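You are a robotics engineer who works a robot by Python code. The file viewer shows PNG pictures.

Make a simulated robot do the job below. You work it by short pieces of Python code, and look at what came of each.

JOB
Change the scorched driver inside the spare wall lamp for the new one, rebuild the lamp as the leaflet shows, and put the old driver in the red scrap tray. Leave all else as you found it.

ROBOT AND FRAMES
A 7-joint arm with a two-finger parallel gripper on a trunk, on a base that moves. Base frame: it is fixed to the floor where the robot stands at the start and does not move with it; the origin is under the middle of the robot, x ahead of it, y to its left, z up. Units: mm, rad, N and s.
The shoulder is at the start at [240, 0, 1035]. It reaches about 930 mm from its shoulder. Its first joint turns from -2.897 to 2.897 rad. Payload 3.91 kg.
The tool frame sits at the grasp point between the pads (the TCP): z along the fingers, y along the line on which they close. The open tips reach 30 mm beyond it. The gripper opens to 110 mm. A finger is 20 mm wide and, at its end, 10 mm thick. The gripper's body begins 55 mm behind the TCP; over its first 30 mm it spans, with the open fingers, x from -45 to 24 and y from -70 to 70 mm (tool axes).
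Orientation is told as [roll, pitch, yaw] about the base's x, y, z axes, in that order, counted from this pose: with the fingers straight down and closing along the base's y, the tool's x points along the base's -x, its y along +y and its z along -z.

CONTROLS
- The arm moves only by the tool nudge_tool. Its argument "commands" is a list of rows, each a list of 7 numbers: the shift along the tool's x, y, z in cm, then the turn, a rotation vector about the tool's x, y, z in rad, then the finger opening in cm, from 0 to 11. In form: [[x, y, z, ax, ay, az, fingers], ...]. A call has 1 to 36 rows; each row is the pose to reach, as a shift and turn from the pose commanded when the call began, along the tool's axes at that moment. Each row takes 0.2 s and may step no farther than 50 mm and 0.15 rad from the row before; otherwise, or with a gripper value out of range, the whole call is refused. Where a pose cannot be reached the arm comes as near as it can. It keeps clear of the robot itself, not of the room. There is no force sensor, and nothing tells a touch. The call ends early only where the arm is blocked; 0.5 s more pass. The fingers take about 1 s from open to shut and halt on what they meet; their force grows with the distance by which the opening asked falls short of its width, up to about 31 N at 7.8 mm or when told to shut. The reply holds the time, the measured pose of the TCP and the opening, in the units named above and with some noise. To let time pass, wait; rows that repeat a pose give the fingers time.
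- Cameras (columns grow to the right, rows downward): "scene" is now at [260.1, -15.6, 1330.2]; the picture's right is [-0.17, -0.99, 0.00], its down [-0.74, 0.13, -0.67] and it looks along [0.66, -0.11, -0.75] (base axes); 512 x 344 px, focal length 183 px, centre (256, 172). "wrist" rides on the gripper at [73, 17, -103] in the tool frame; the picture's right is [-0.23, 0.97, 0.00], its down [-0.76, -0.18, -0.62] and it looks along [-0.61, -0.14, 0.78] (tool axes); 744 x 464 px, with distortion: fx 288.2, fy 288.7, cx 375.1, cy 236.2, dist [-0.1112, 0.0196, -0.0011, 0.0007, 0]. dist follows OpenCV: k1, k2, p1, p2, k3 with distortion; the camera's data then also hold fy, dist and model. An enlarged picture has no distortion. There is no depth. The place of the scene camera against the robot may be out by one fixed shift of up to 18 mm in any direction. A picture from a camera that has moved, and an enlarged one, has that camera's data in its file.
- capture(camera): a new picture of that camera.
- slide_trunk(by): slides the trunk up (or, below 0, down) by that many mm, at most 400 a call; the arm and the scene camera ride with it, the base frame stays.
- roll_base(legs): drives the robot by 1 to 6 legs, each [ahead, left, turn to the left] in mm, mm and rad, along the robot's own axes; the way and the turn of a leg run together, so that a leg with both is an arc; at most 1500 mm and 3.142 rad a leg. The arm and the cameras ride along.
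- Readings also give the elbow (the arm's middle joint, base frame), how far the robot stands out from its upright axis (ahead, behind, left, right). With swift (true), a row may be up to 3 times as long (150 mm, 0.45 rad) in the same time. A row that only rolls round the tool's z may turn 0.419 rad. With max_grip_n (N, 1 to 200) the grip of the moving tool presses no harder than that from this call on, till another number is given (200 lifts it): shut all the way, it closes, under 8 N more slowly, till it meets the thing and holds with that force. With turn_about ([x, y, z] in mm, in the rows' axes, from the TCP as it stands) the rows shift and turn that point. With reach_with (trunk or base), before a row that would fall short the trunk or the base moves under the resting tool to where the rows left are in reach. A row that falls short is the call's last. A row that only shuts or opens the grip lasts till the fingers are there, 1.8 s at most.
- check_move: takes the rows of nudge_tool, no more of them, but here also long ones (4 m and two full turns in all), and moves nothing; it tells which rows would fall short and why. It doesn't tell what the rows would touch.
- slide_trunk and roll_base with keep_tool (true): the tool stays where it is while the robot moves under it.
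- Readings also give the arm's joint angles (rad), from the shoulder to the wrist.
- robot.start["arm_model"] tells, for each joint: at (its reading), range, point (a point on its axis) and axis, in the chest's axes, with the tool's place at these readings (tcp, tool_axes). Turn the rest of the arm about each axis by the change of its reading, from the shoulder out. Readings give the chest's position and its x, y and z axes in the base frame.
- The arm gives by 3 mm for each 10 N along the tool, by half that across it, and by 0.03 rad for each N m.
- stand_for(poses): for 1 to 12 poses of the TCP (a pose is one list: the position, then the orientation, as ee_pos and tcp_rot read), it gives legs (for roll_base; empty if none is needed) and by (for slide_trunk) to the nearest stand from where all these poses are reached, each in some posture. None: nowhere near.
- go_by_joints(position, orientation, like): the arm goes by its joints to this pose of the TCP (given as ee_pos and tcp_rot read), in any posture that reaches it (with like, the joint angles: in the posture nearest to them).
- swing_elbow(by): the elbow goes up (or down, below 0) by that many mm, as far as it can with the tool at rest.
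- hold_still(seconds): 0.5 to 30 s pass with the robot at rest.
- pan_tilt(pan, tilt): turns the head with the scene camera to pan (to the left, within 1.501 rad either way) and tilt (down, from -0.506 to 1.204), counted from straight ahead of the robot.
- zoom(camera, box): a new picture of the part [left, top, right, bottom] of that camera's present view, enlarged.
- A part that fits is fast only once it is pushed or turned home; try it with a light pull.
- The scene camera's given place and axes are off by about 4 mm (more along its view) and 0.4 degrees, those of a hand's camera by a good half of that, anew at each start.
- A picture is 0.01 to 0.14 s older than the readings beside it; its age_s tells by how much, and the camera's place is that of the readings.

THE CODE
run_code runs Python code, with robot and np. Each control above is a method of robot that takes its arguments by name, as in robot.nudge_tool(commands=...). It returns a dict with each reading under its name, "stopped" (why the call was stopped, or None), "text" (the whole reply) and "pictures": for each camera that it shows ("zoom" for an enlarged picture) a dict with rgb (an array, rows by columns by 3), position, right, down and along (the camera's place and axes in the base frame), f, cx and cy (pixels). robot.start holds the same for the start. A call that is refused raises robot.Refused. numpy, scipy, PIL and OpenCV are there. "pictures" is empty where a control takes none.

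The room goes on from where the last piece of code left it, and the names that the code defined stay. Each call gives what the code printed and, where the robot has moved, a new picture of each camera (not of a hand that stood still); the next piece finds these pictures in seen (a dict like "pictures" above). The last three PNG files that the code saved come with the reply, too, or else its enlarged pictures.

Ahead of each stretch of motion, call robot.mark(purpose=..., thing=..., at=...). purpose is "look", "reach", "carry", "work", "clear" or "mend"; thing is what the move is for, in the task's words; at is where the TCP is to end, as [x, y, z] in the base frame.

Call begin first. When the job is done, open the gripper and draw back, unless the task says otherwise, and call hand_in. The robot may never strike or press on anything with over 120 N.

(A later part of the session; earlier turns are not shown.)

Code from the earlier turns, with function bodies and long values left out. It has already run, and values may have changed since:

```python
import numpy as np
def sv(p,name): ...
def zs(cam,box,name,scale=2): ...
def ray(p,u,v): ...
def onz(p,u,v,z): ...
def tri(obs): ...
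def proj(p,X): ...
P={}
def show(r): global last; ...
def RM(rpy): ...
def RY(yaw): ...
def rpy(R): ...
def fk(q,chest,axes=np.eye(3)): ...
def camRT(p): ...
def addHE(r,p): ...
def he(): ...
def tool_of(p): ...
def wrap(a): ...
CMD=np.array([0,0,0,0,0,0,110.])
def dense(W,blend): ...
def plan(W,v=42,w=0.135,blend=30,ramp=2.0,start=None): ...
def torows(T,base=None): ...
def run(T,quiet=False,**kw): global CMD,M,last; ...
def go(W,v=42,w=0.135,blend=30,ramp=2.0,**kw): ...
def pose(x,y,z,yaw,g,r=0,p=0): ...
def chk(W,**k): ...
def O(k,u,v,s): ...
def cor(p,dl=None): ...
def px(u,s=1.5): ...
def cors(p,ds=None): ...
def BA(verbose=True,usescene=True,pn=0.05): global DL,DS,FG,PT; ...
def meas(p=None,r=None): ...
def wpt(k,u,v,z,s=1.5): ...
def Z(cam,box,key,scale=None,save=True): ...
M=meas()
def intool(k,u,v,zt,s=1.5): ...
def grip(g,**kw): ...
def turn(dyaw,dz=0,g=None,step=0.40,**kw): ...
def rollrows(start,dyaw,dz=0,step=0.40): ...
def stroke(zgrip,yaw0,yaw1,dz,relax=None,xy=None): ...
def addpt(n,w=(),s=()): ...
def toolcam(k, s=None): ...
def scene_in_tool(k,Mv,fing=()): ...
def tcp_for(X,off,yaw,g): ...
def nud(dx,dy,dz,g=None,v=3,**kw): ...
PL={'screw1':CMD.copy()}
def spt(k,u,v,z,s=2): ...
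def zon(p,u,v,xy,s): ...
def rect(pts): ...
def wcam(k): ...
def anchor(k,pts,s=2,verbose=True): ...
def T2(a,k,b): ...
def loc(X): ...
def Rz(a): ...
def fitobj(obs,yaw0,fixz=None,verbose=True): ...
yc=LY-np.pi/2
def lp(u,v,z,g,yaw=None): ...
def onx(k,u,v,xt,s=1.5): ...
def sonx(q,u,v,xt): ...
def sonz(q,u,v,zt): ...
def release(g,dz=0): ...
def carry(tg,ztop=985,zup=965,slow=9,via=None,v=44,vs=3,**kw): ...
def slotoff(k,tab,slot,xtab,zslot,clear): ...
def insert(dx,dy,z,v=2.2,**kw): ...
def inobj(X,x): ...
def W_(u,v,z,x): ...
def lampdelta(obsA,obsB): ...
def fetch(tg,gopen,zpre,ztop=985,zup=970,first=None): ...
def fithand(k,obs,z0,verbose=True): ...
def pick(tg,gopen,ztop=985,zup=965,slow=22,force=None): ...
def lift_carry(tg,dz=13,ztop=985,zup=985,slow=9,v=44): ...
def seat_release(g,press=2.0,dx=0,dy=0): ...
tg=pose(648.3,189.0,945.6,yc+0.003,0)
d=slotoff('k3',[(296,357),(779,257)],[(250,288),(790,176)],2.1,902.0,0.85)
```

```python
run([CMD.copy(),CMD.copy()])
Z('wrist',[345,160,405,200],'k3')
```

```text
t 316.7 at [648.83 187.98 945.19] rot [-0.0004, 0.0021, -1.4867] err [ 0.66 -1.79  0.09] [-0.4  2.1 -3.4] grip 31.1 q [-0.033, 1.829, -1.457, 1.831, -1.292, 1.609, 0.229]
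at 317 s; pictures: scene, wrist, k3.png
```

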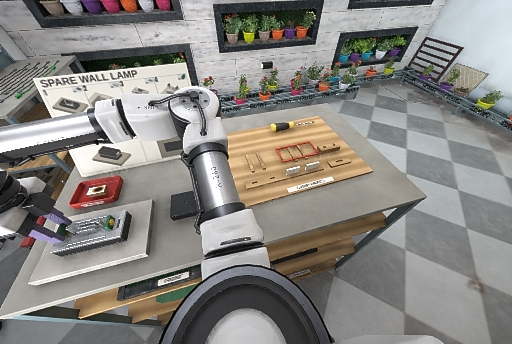

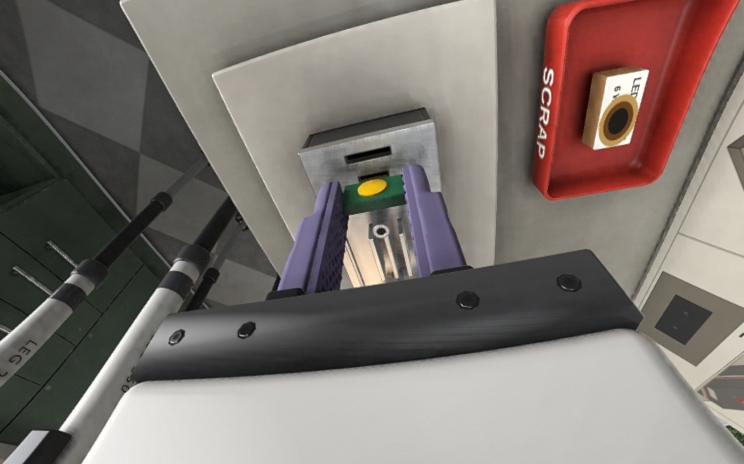

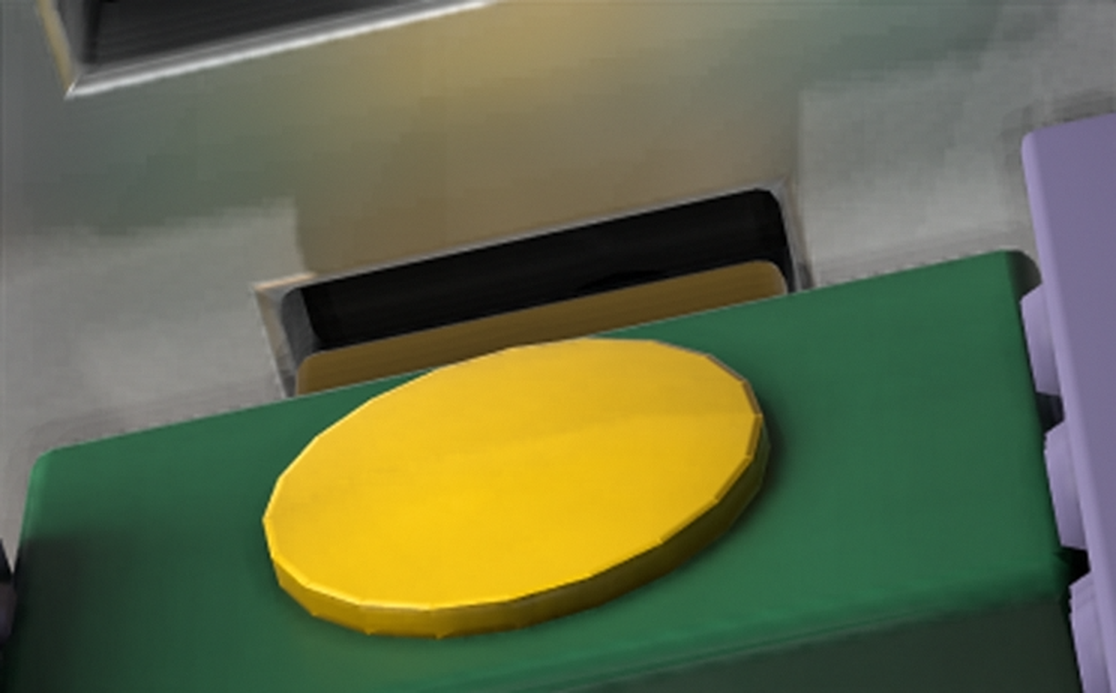

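```python
print(CMD, M)
Z('wrist',[345,160,405,200],'k3')
```

```text
[648.16 189.77 945.1    0.     0.    -1.48   0.  ] [648.83 187.98 945.19  -0.     0.    -1.49]
at 317 s; pictures: k3.png
```

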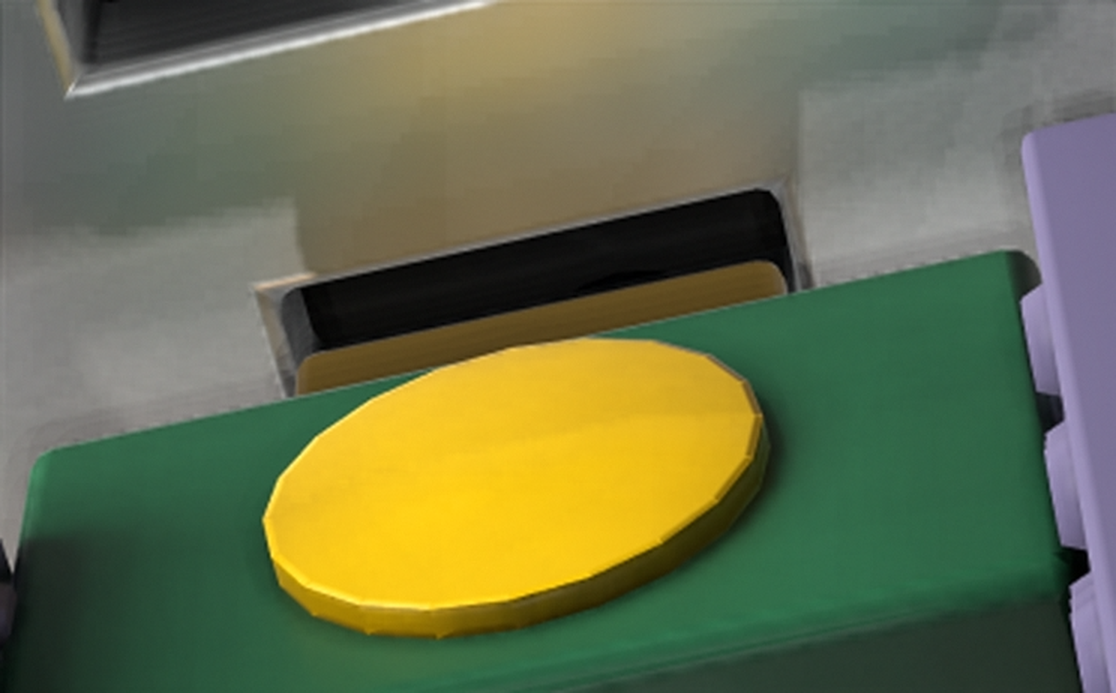

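```python
slotoff('k3',[(296,357),(779,257)],[(254,286),(795,174)],2.1,902.0,0.85)
robot.mark(purpose='carry',thing='left LED board',at=[648.2,189.5,937.4])
nud(0.6,0,-0.6,v=1)
Z('wrist',[345,160,405,200],'k4')
```

```text
tab [[2.1, -7.33, 41.66], [2.1, 8.51, 41.58]] slot [[4.09, -8.27, 43.19], [4.0, 9.47, 43.19]] move [1.1  0.01 1.58] slot slope -0.0049
t 317.1 at [648.95 189.08 944.17] rot [0.001, -0.0017, -1.4869] err [ 0.84 -1.29 -0.33] [ 1.  -1.7 -3.6] grip 31.1 q [-0.037, 1.827, -1.461, 1.827, -1.293, 1.609, 0.229]
at 317 s; pictures: scene, wrist, k4.png
```

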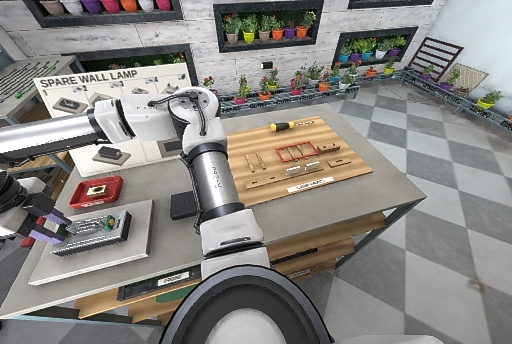

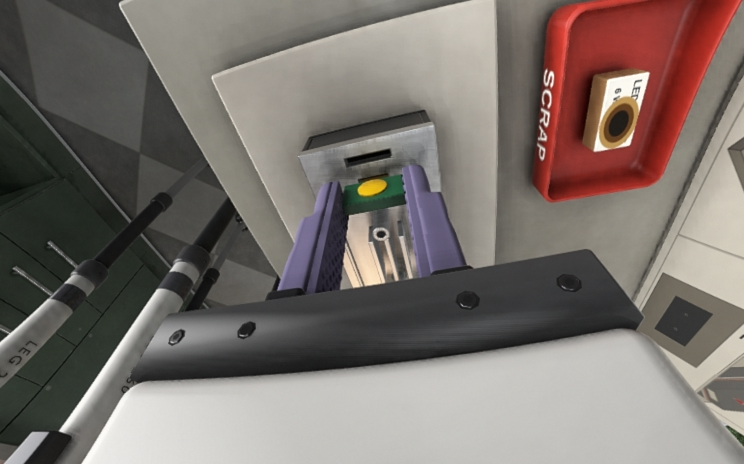

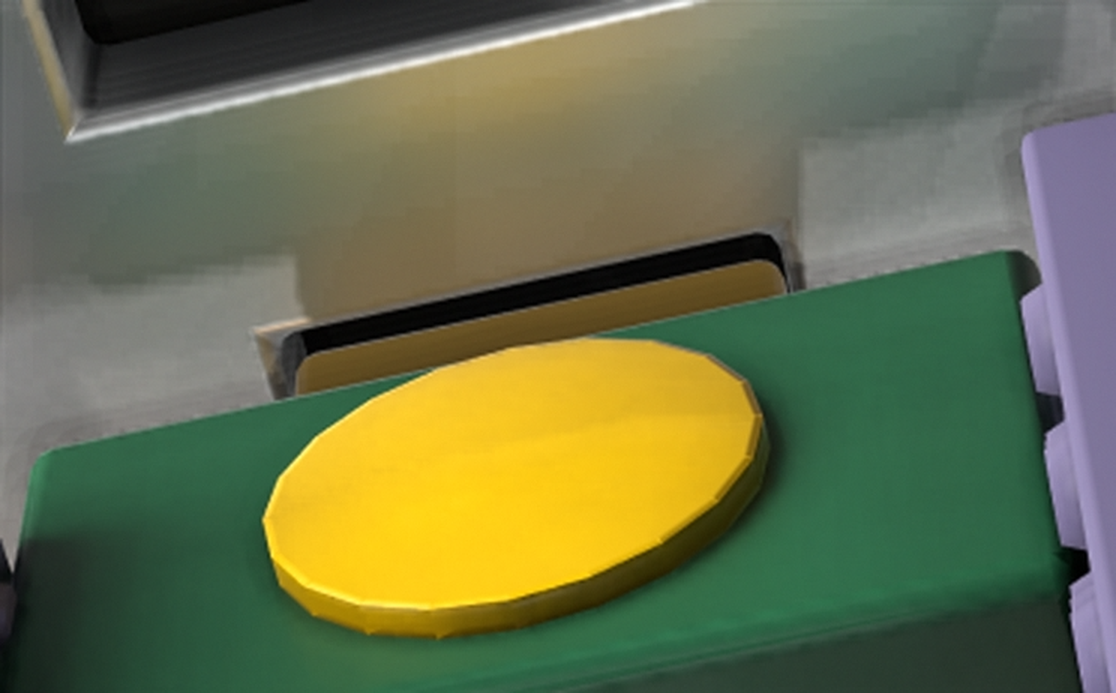

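```python
slotoff('k4',[(296,357),(779,257)],[(251,331),(791,219)],2.1,902.0,0.85)
insert(-0.3,0,937.4,v=1.8)
Z('wrist',[345,160,405,200],'k5')
```

```text
tab [[2.1, -7.32, 41.68], [2.1, 8.52, 41.6]] slot [[3.08, -8.58, 42.17], [3.02, 9.12, 42.17]] move [ 0.1  -0.33  0.53] slot slope -0.0032
t 318.4 at [647.96 188.65 938.17] rot [-0.0, -0.0002, -1.4875] err [-0.18 -1.41  0.77] [-0.  -0.2 -4.2] grip 31.1 q [-0.035, 1.819, -1.471, 1.836, -1.304, 1.599, 0.23]
at 318 s; pictures: scene, wrist, k5.png
```

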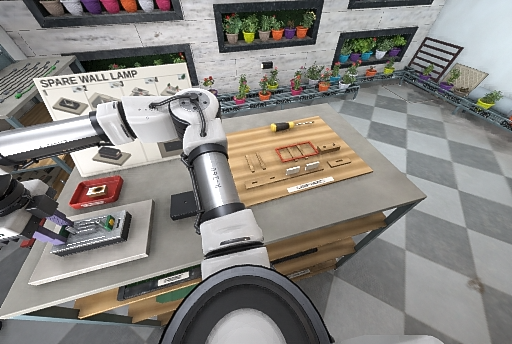

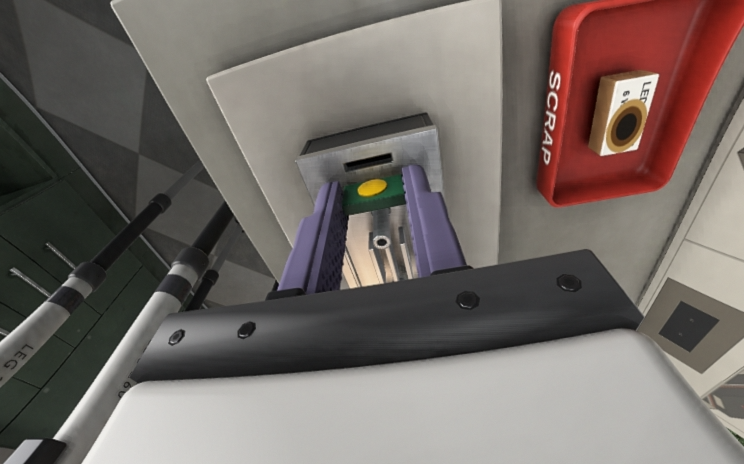

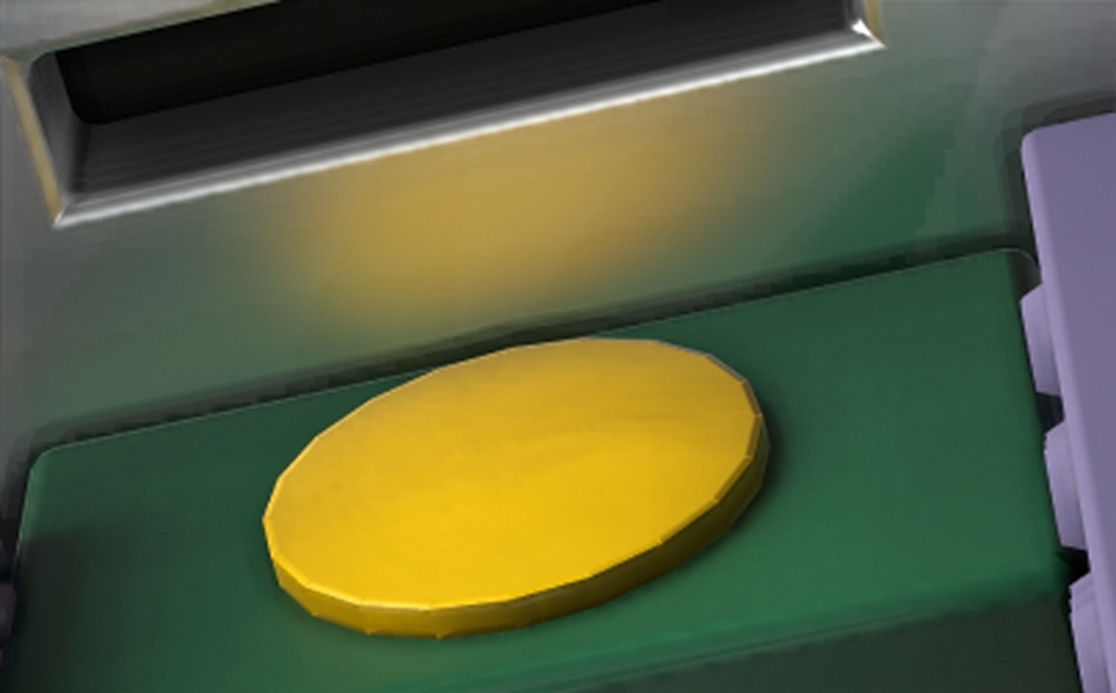

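```python
robot.mark(purpose='work',thing='left LED board',at=[648.1,189.5,935.2])
w=seat_release(41,2.2,dx=-0.4)
Z('wrist',[345,160,405,200],'k6')
if w>39.5:
    robot.mark(purpose='clear',thing='left LED board',at=[648,189.5,962])
    t=CMD.copy(); t[2]=962; go([t],v=14,ramp=0)
    Z('wrist',[290,120,460,250],'k7')
print({k:np.round(v,3).tolist() for k,v in PL.items()})
```

```text
t 319.1 at [647.95 188.65 938.14] rot [0.0, 0.0007, -1.4877] err [-0.22 -1.02  2.94] [ 0.   0.7 -4.4] grip 31.1 q [-0.035, 1.819, -1.471, 1.834, -1.306, 1.599, 0.23]
opening 41.1
t 320.8 at [646.35 190.03 962.35] rot [-0.0016, 0.0007, -1.4854] err [-1.83  0.36  0.35] [-1.6  0.7 -2.1] grip 41.1 q [-0.037, 1.85, -1.433, 1.813, -1.265, 1.63, 0.223]
{'screw1': [856.781, -553.904, 910.112, 0.0, 0.0, -0.62, 0.0], 'screw2': [862.833, -594.14, 909.9, 0.0, 0.0, -0.62, 0.0], 'cover0': [652.578, 141.064, 943.5, 0.0, 0.0, -1.498, 0.0], 'cover': [712.0, -100.0, 888.3, 0.0, 0.0, -1.498, 0.0], 'gasket0': [651.882, 141.645, 933.05, 0.0, 0.0, -1.486, 0.0], 'gasket': [865.186, -453.331, 897.2, 0.0, 0.0, -1.437, 0.0], 'difR0': [658.011, 79.305, 937.0, 0.0, 0.0, -1.486, 0.0], 'difR': [777.021, -476.14, 900.8, 0.0, 0.0, -3.008, 55.0], 'difL0': [647.525, 203.042, 937.0, 0.0, 0.0, -1.486, 0.0], 'difL': [768.333, -406.447, 901.6, 0.0, 0.0, -3.008, 55.0], 'brdR0': [656.667, 93.693, 936.0, 0.0, 0.0, -1.486, 0.0], 'brdR': [759.585, -336.785, 901.5, 0.0, 0.0, -3.008, 42.0], 'brdL0': [648.483, 188.422, 936.0, 0.0, 0.0, -1.486, 0.0], 'brdL': [750.437, -277.601, 901.5, 0.0, 0.0, -3.008, 42.0], 'plate0': [653.069, 140.906, 935.0, 0.0, 0.0, -1.487, 0.0], 'plate': [843.891, -295.834, 905.2, 0.0, 0.0, -1.437, 32.0], 'drv0': [652.913, 141.029, 912.0, 0.0, 0.0, -1.485, 0.0], 'new0': [792.874, -584.141, 898.8, 0.0, 0.0, -1.438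, 0.0]}
at 321 s; pictures: scene, wrist, k6.png, k7.png
```

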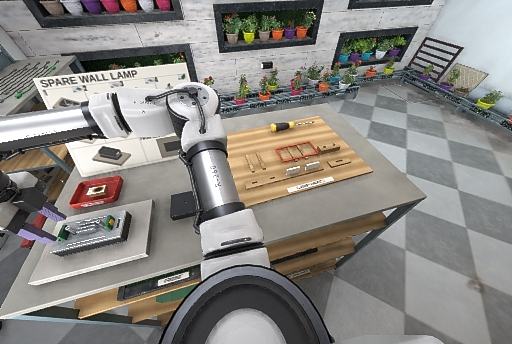

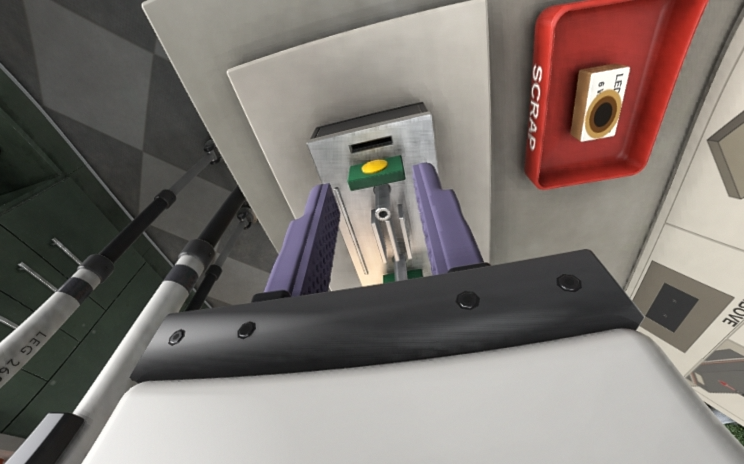

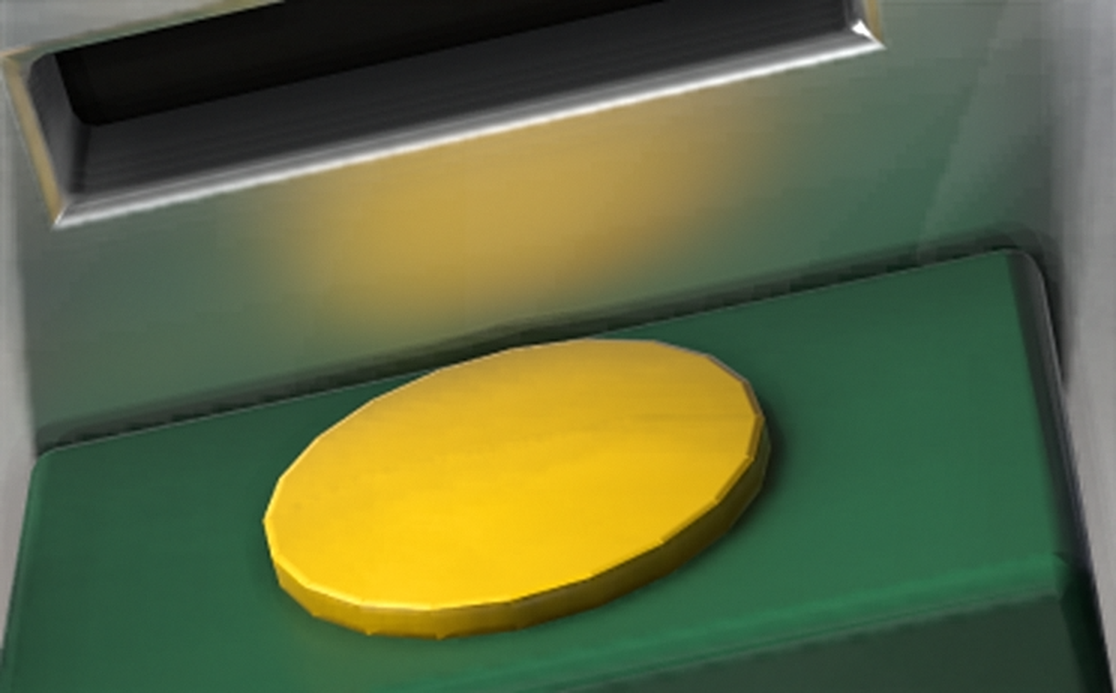

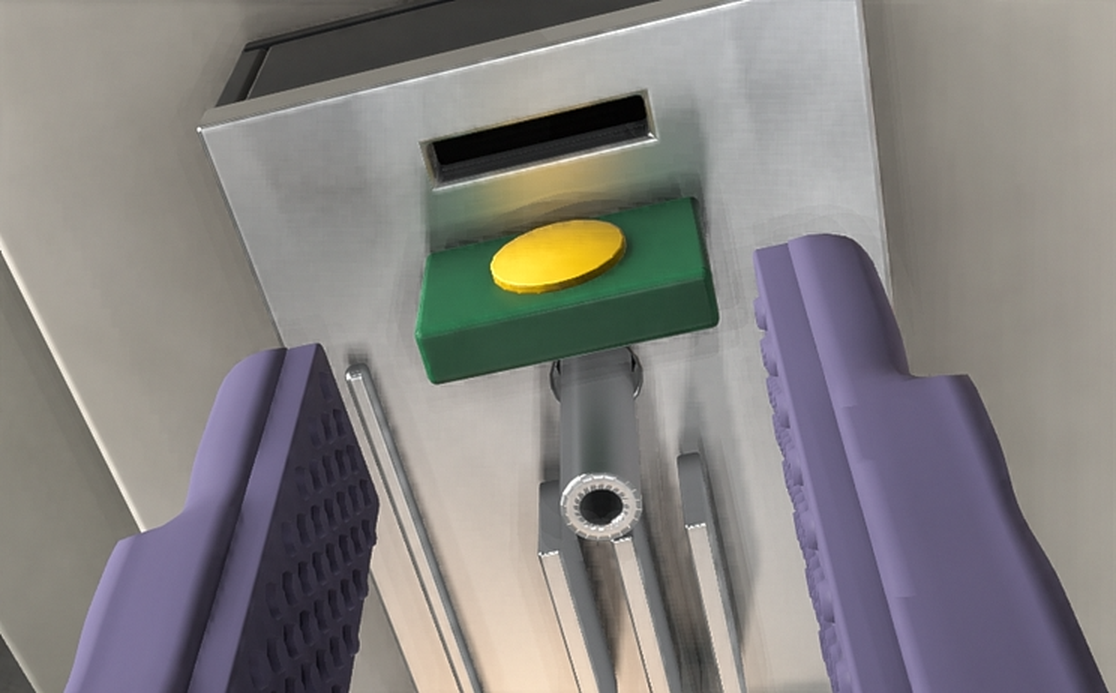

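```python
t=PL['difL'].copy(); t[2]=902.0
robot.mark(purpose='reach',thing='left lens',at=t[:3].tolist())
pick(t,55)
Z('wrist',[290,120,460,250],'l1')
```

```text
t 326.5 at [ 768.86 -406.96  901.09] rot [-0.0007, -0.0006, -3.0089] err [ 0.53 -0.51 -0.91] [-0.7 -0.6 -1.3] grip 45.1 q [1.496, 1.702, -1.449, 2.028, -1.398, 1.621, 0.412]
at 327 s; pictures: scene, wrist, l1.png
```

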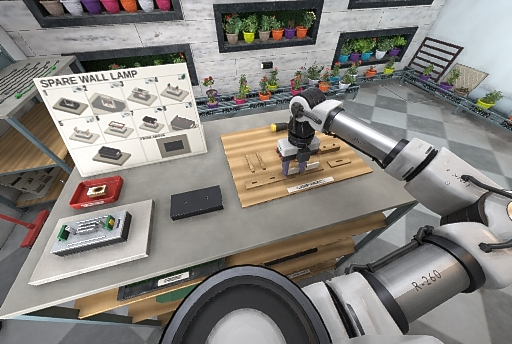

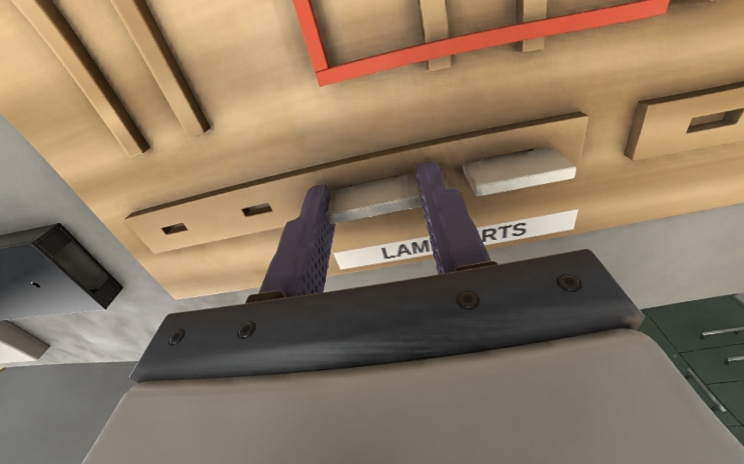

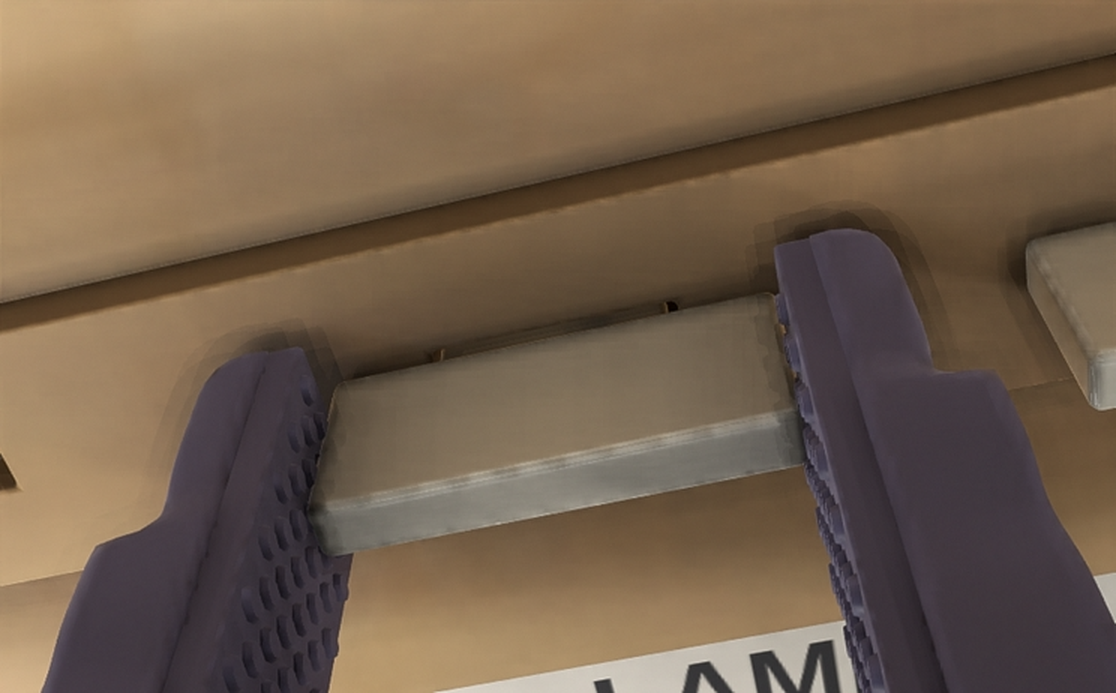

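```python
Z('scene',[55,105,205,180],'leaf9')
Z('scene',[45,205,141,270],'lamp9')
for uv in [(309,512),(797,410),(330,556),(803,466)]: print(intool('l1',*uv,11.3))
for uv in [(338,384),(773,294)]: print(intool('l1',*uv,34.2))
```

```text
[  2.83 -21.72  11.3 ]
[ 3.51 22.87 11.3 ]
[ -2.31 -21.43  11.3 ]
[-2.3  22.65 11.3 ]
[  3.06 -21.69  34.2 ]
[ 3.05 23.25 34.2 ]
at 327 s; pictures: leaf9.png, lamp9.png
```

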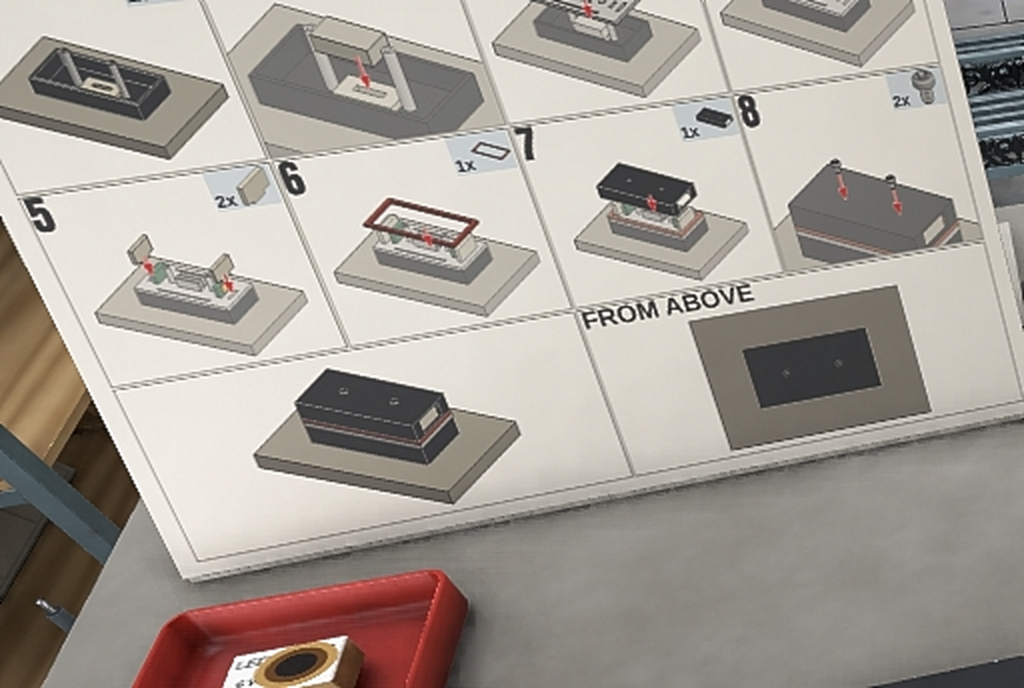

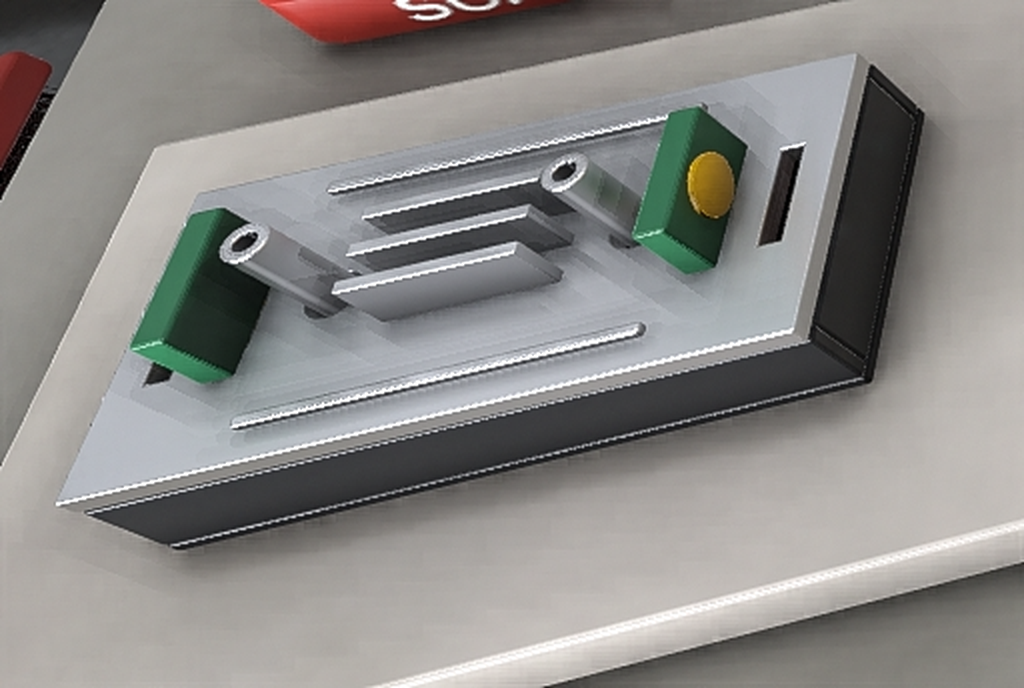

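```python
t=pose(646.9,203.2,943.2,-1.4833,0)
robot.mark(purpose='carry',thing='left lens',at=[646.9,203.0,936.5])
lift_carry(t,dz=10,ztop=990,zup=990,slow=12)
Z('wrist',[335,150,415,205],'l2')
```

```text
t 331.8 at [646.55 203.03 944.27] rot [-0.0043, 0.0049, -1.4839] err [-0.35 -0.17  1.07] [-4.3  4.9 -0.6] grip 45.1 q [-0.068, 1.861, -1.499, 1.792, -1.271, 1.569, 0.215]
at 332 s; pictures: scene, wrist, l2.png
```

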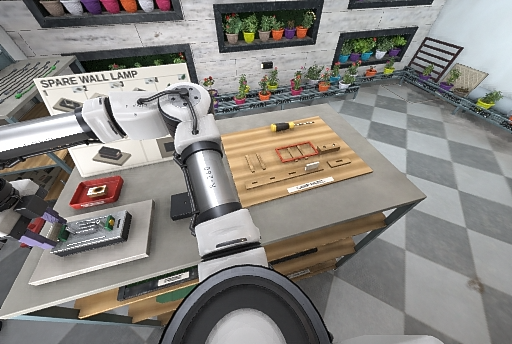

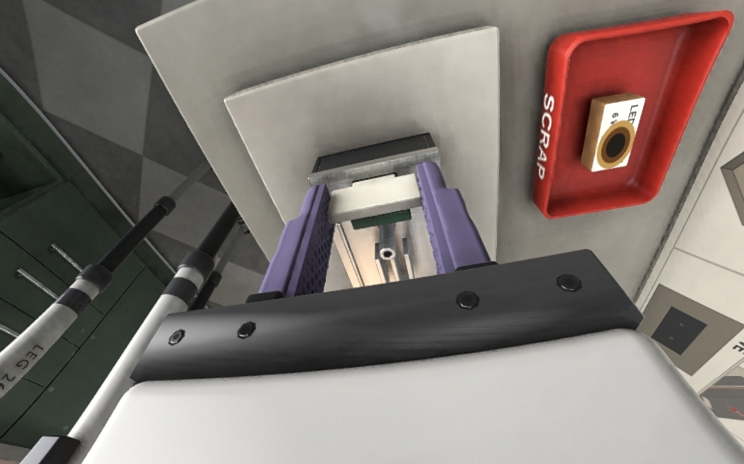

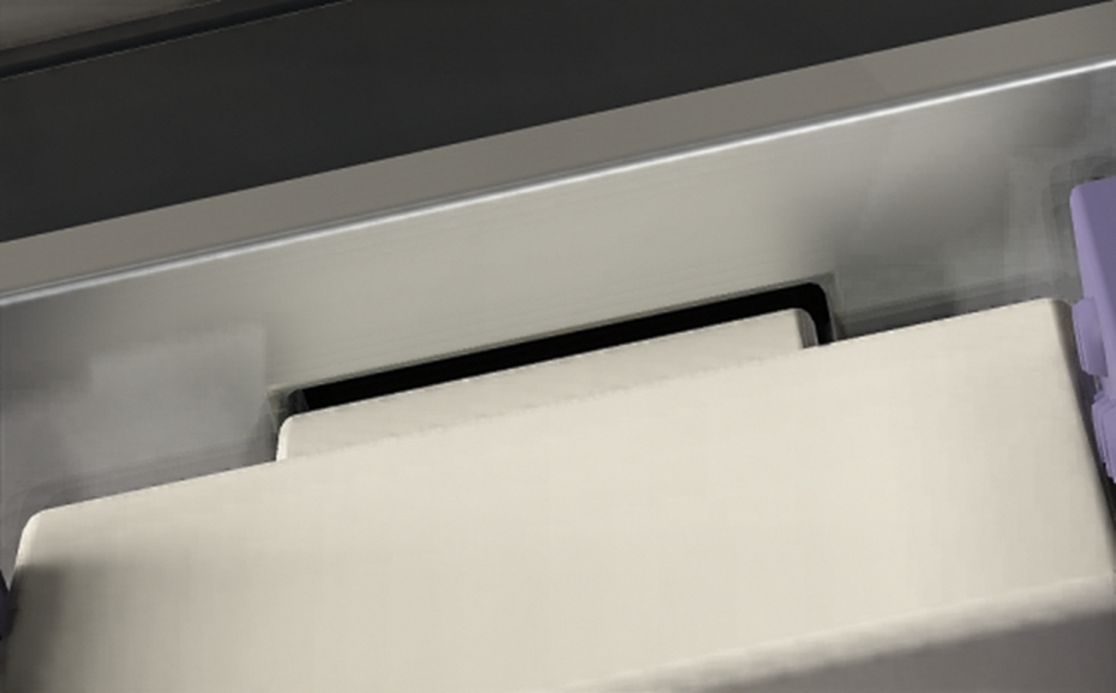

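```python
slotoff('l2',[(282,420),(806,305)],[(265,388),(834,272)],2.4,902.0,0.85)
print([intool('l2',*uv,34.3) for uv in [(27,514),(1060,293)]])
```

```text
tab [[2.4, -11.02, 39.54], [2.4, 12.41, 40.06]] slot [[2.74, -11.89, 42.27], [2.57, 13.8, 42.27]] move [-0.6   0.26  2.47] slot slope -0.0066
[array([  3.13, -21.89,  34.3 ]), array([ 3.45, 22.96, 34.3 ])]
at 332 s; pictures: none, as the robot has not moved
```

```python
insert(-0.55,0.2,940.4,v=1.5)
Z('wrist',[335,150,415,205],'l3')
```

```text
t 332.6 at [646.79 202.73 940.43] rot [-0.0036, 0.0047, -1.4836] err [-0.36  0.06  0.03] [-3.6  4.7 -0.3] grip 45.1 q [-0.068, 1.857, -1.504, 1.796, -1.276, 1.566, 0.215]
at 333 s; pictures: scene, wrist, l3.png
```

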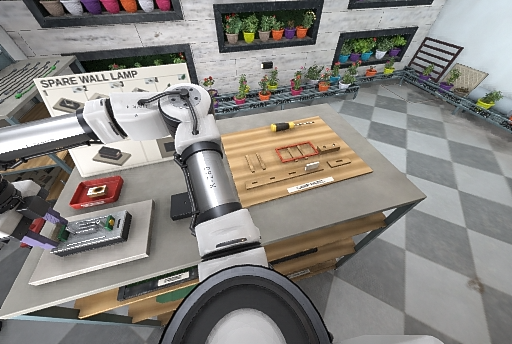

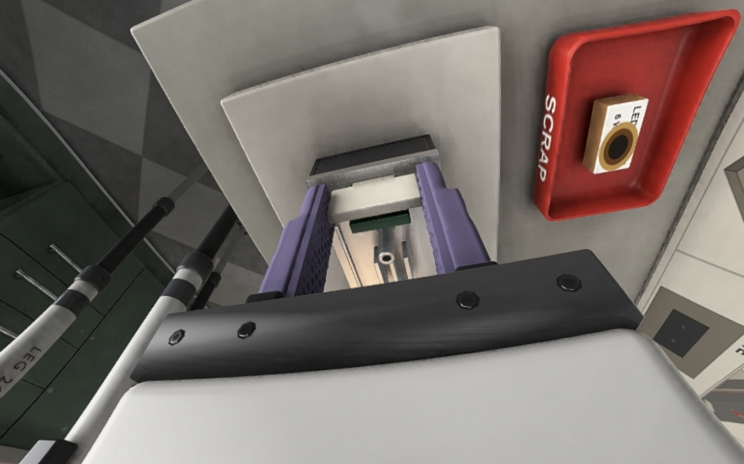

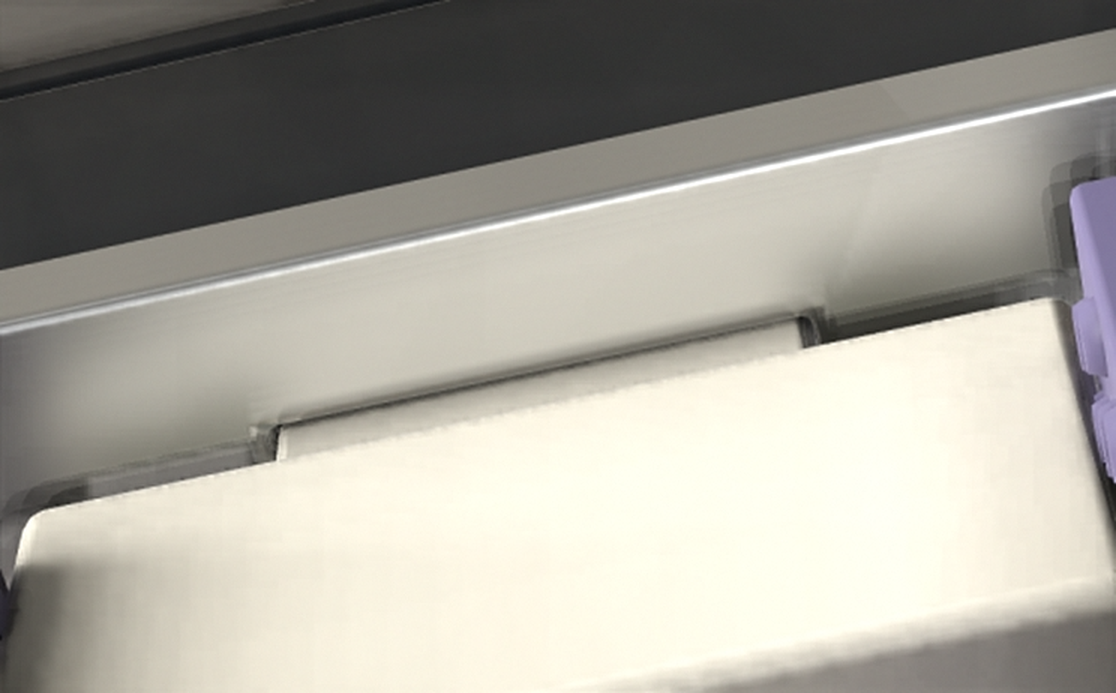

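```python
robot.mark(purpose='work',thing='left lens',at=[647.1,202.6,934.2])
a=CMD.copy(); a[2]=936.2; b=a.copy(); b[2]=934.2
run(list(plan([b],v=2.0,ramp=0))+[b])
Z('wrist',[335,150,415,205],'l4')
if M[2]<937.3:
    robot.mark(purpose='clear',thing='left lens',at=[647.1,202.6,962])
    c=a.copy(); c[6]=55; r=run([a,c]); 
    if r['grip_width']>53.5:
        t=CMD.copy(); t[2]=964; go([t],v=14,ramp=0)
        Z('wrist',[290,120,460,250],'l5')
```

```text
t 333.7 at [647.11 202.94 936.28] rot [-0.002, 0.0058, -1.4839] err [-0.04  0.27  2.08] [-2.   5.8 -0.6] grip 45.1 q [-0.066, 1.852, -1.51, 1.799, -1.283, 1.559, 0.215]
t 334.7 at [647.45 202.43 935.61] rot [-0.0031, 0.0067, -1.4824] err [ 0.3  -0.24 -0.59] [-3.1  6.7  0.9] grip 54.9 q [-0.066, 1.852, -1.511, 1.801, -1.283, 1.557, 0.216]
t 335.5 at [646.93 201.38 964.35] rot [-0.0036, 0.0045, -1.484] err [-0.22 -1.29  0.35] [-3.6  4.5 -0.7] grip 54.9 q [-0.066, 1.885, -1.47, 1.777, -1.241, 1.595, 0.204]
at 336 s; pictures: scene, wrist, l4.png, l5.png
```

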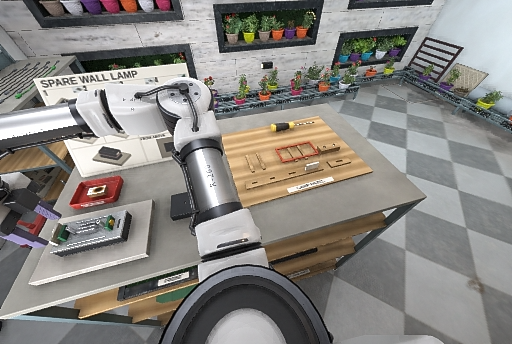

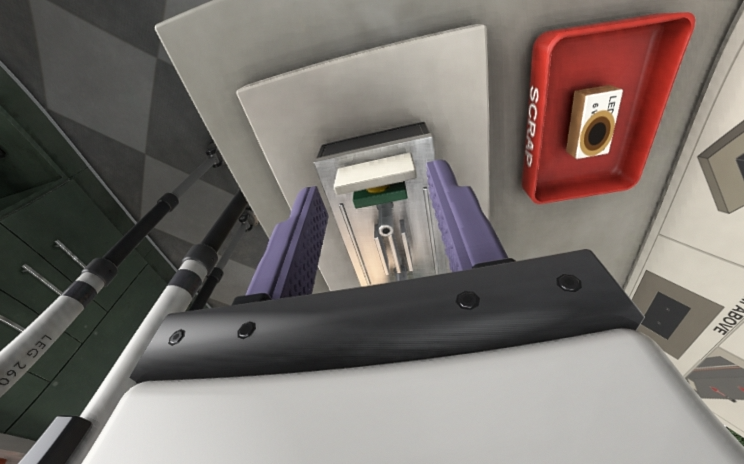

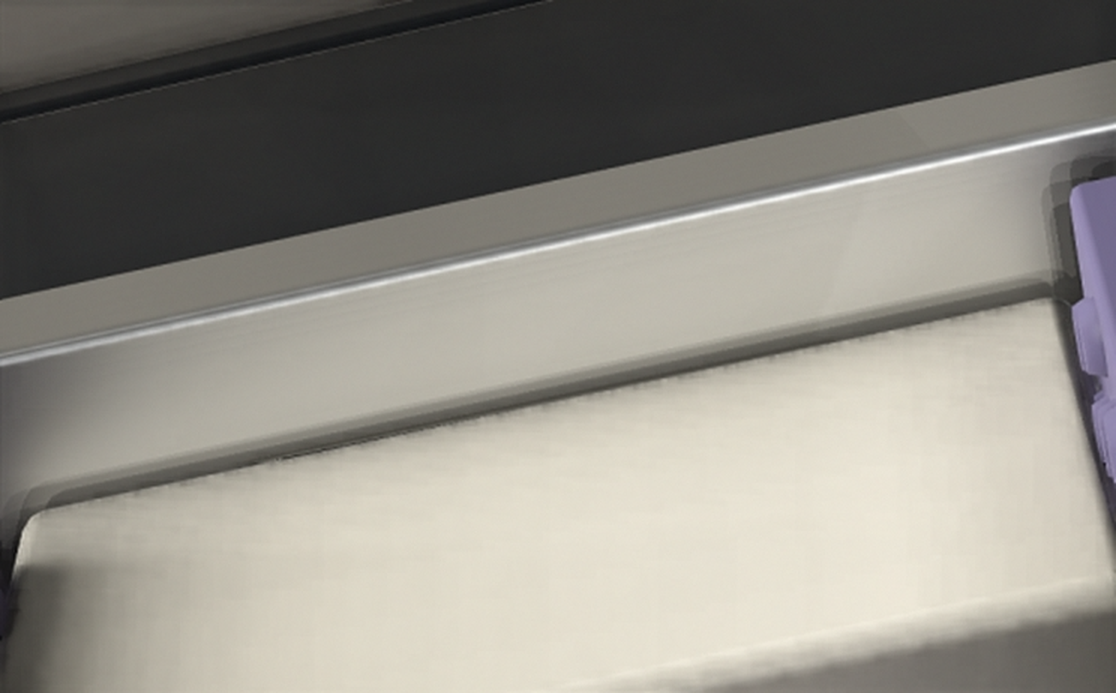

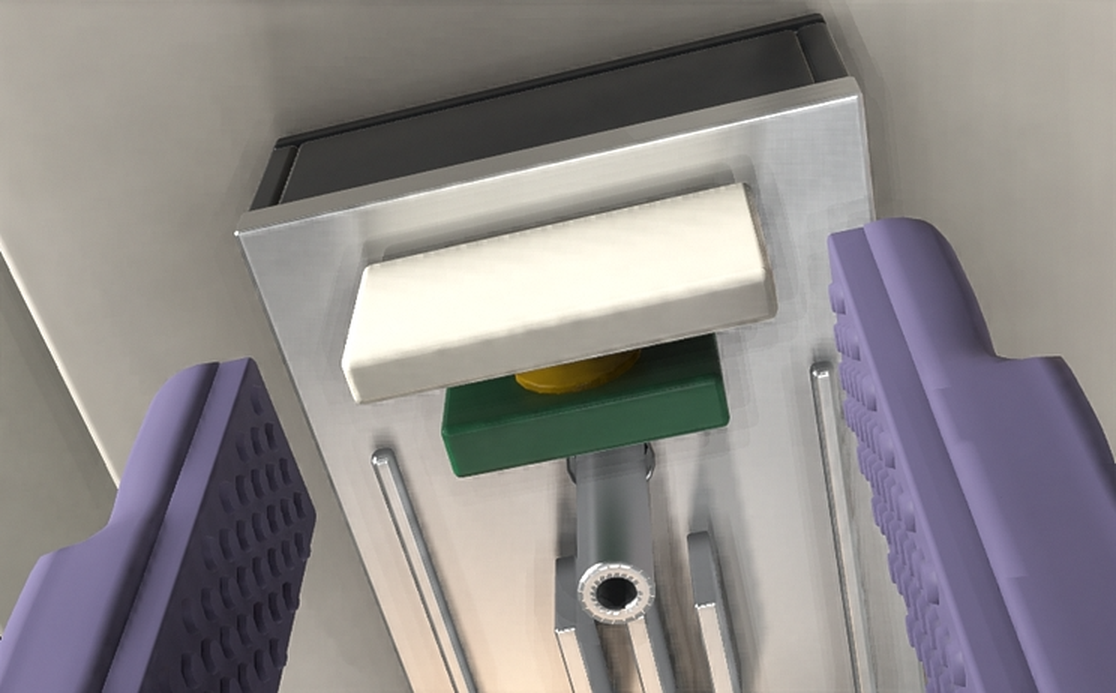

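```python
t=PL['difR'].copy(); t[2]=902.3
robot.mark(purpose='reach',thing='right lens',at=t[:3].tolist())
pick(t,55)
Z('wrist',[290,120,460,250],'r1')
from PIL import Image
for k in ['dR1','dR2']:
    Image.fromarray(P[k]['rgb']).resize((1116,int(1116*P[k]['rgb'].shape[0]/P[k]['rgb'].shape[1]))).save('ref_'+k+'.png'); print(k,P[k].get('M'),P[k]['rgb'].shape)
print(sorted(P.keys()))
```

```text
t 341.4 at [ 776.95 -476.15  901.68] rot [-0.0018, 0.0004, -3.0045] err [-0.07 -0.01 -0.62] [-1.8  0.4  3.1] grip 44.8 q [1.539, 1.693, -1.468, 1.876, -1.422, 1.632, 0.209]
dR1 [658.49  79.95 936.77   0.     0.    -1.48] (462, 744, 3)
dR2 [658.8   79.12 940.79   0.     0.    -1.49] (462, 744, 3)
['a', 'b', 'b0', 'b1', 'b2', 'b3', 'b4', 'b5', 'c', 'cov0', 'cov1', 'cov2', 'd0', 'd1', 'dL1', 'dL2', 'dR1', 'dR2', 'e0', 'e1', 'eL1', 'eL2', 'eR1', 'eR2', 'eR3', 'f0', 'f1', 'f10', 'f2', 'f3', 'f4', 'f5', 'f6', 'f7', 'f8', 'f9', 'g0', 'g1', 'g2', 'g3', 'g4', 'g5', 'h0', 'h1', 'h2', 'h3', 'k1', 'k1s', 'k2', 'k3', 'k4', 'k5', 'k6', 'k7', 'l1', 'l2', 'l3', 'l4', 'l5', 'lamp9', 'leaf9', 'm0', 'm1', 'm2', 'n0', 'n1', 'n2', 'n3', 'n4', 'n5', 'p0', 'p1', 'r1', 's0', 's1', 's10', 's11', 's12', 's13', 's14', 's15', 's2', 's3', 's4', 's5', 's6', 's7', 's8', 's9', 'sc1', 'sc2', 'sc3', 't1', 't2', 'w0', 'w1', 'w10', 'w2', 'w3', 'w4', 'w5', 'w6', 'w7', 'w8', 'w9', 'wc1', 'wc2', 'wc3']
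at 341 s; pictures: scene, wrist, r1.png, ref_dR1.png, ref_dR2.png
```

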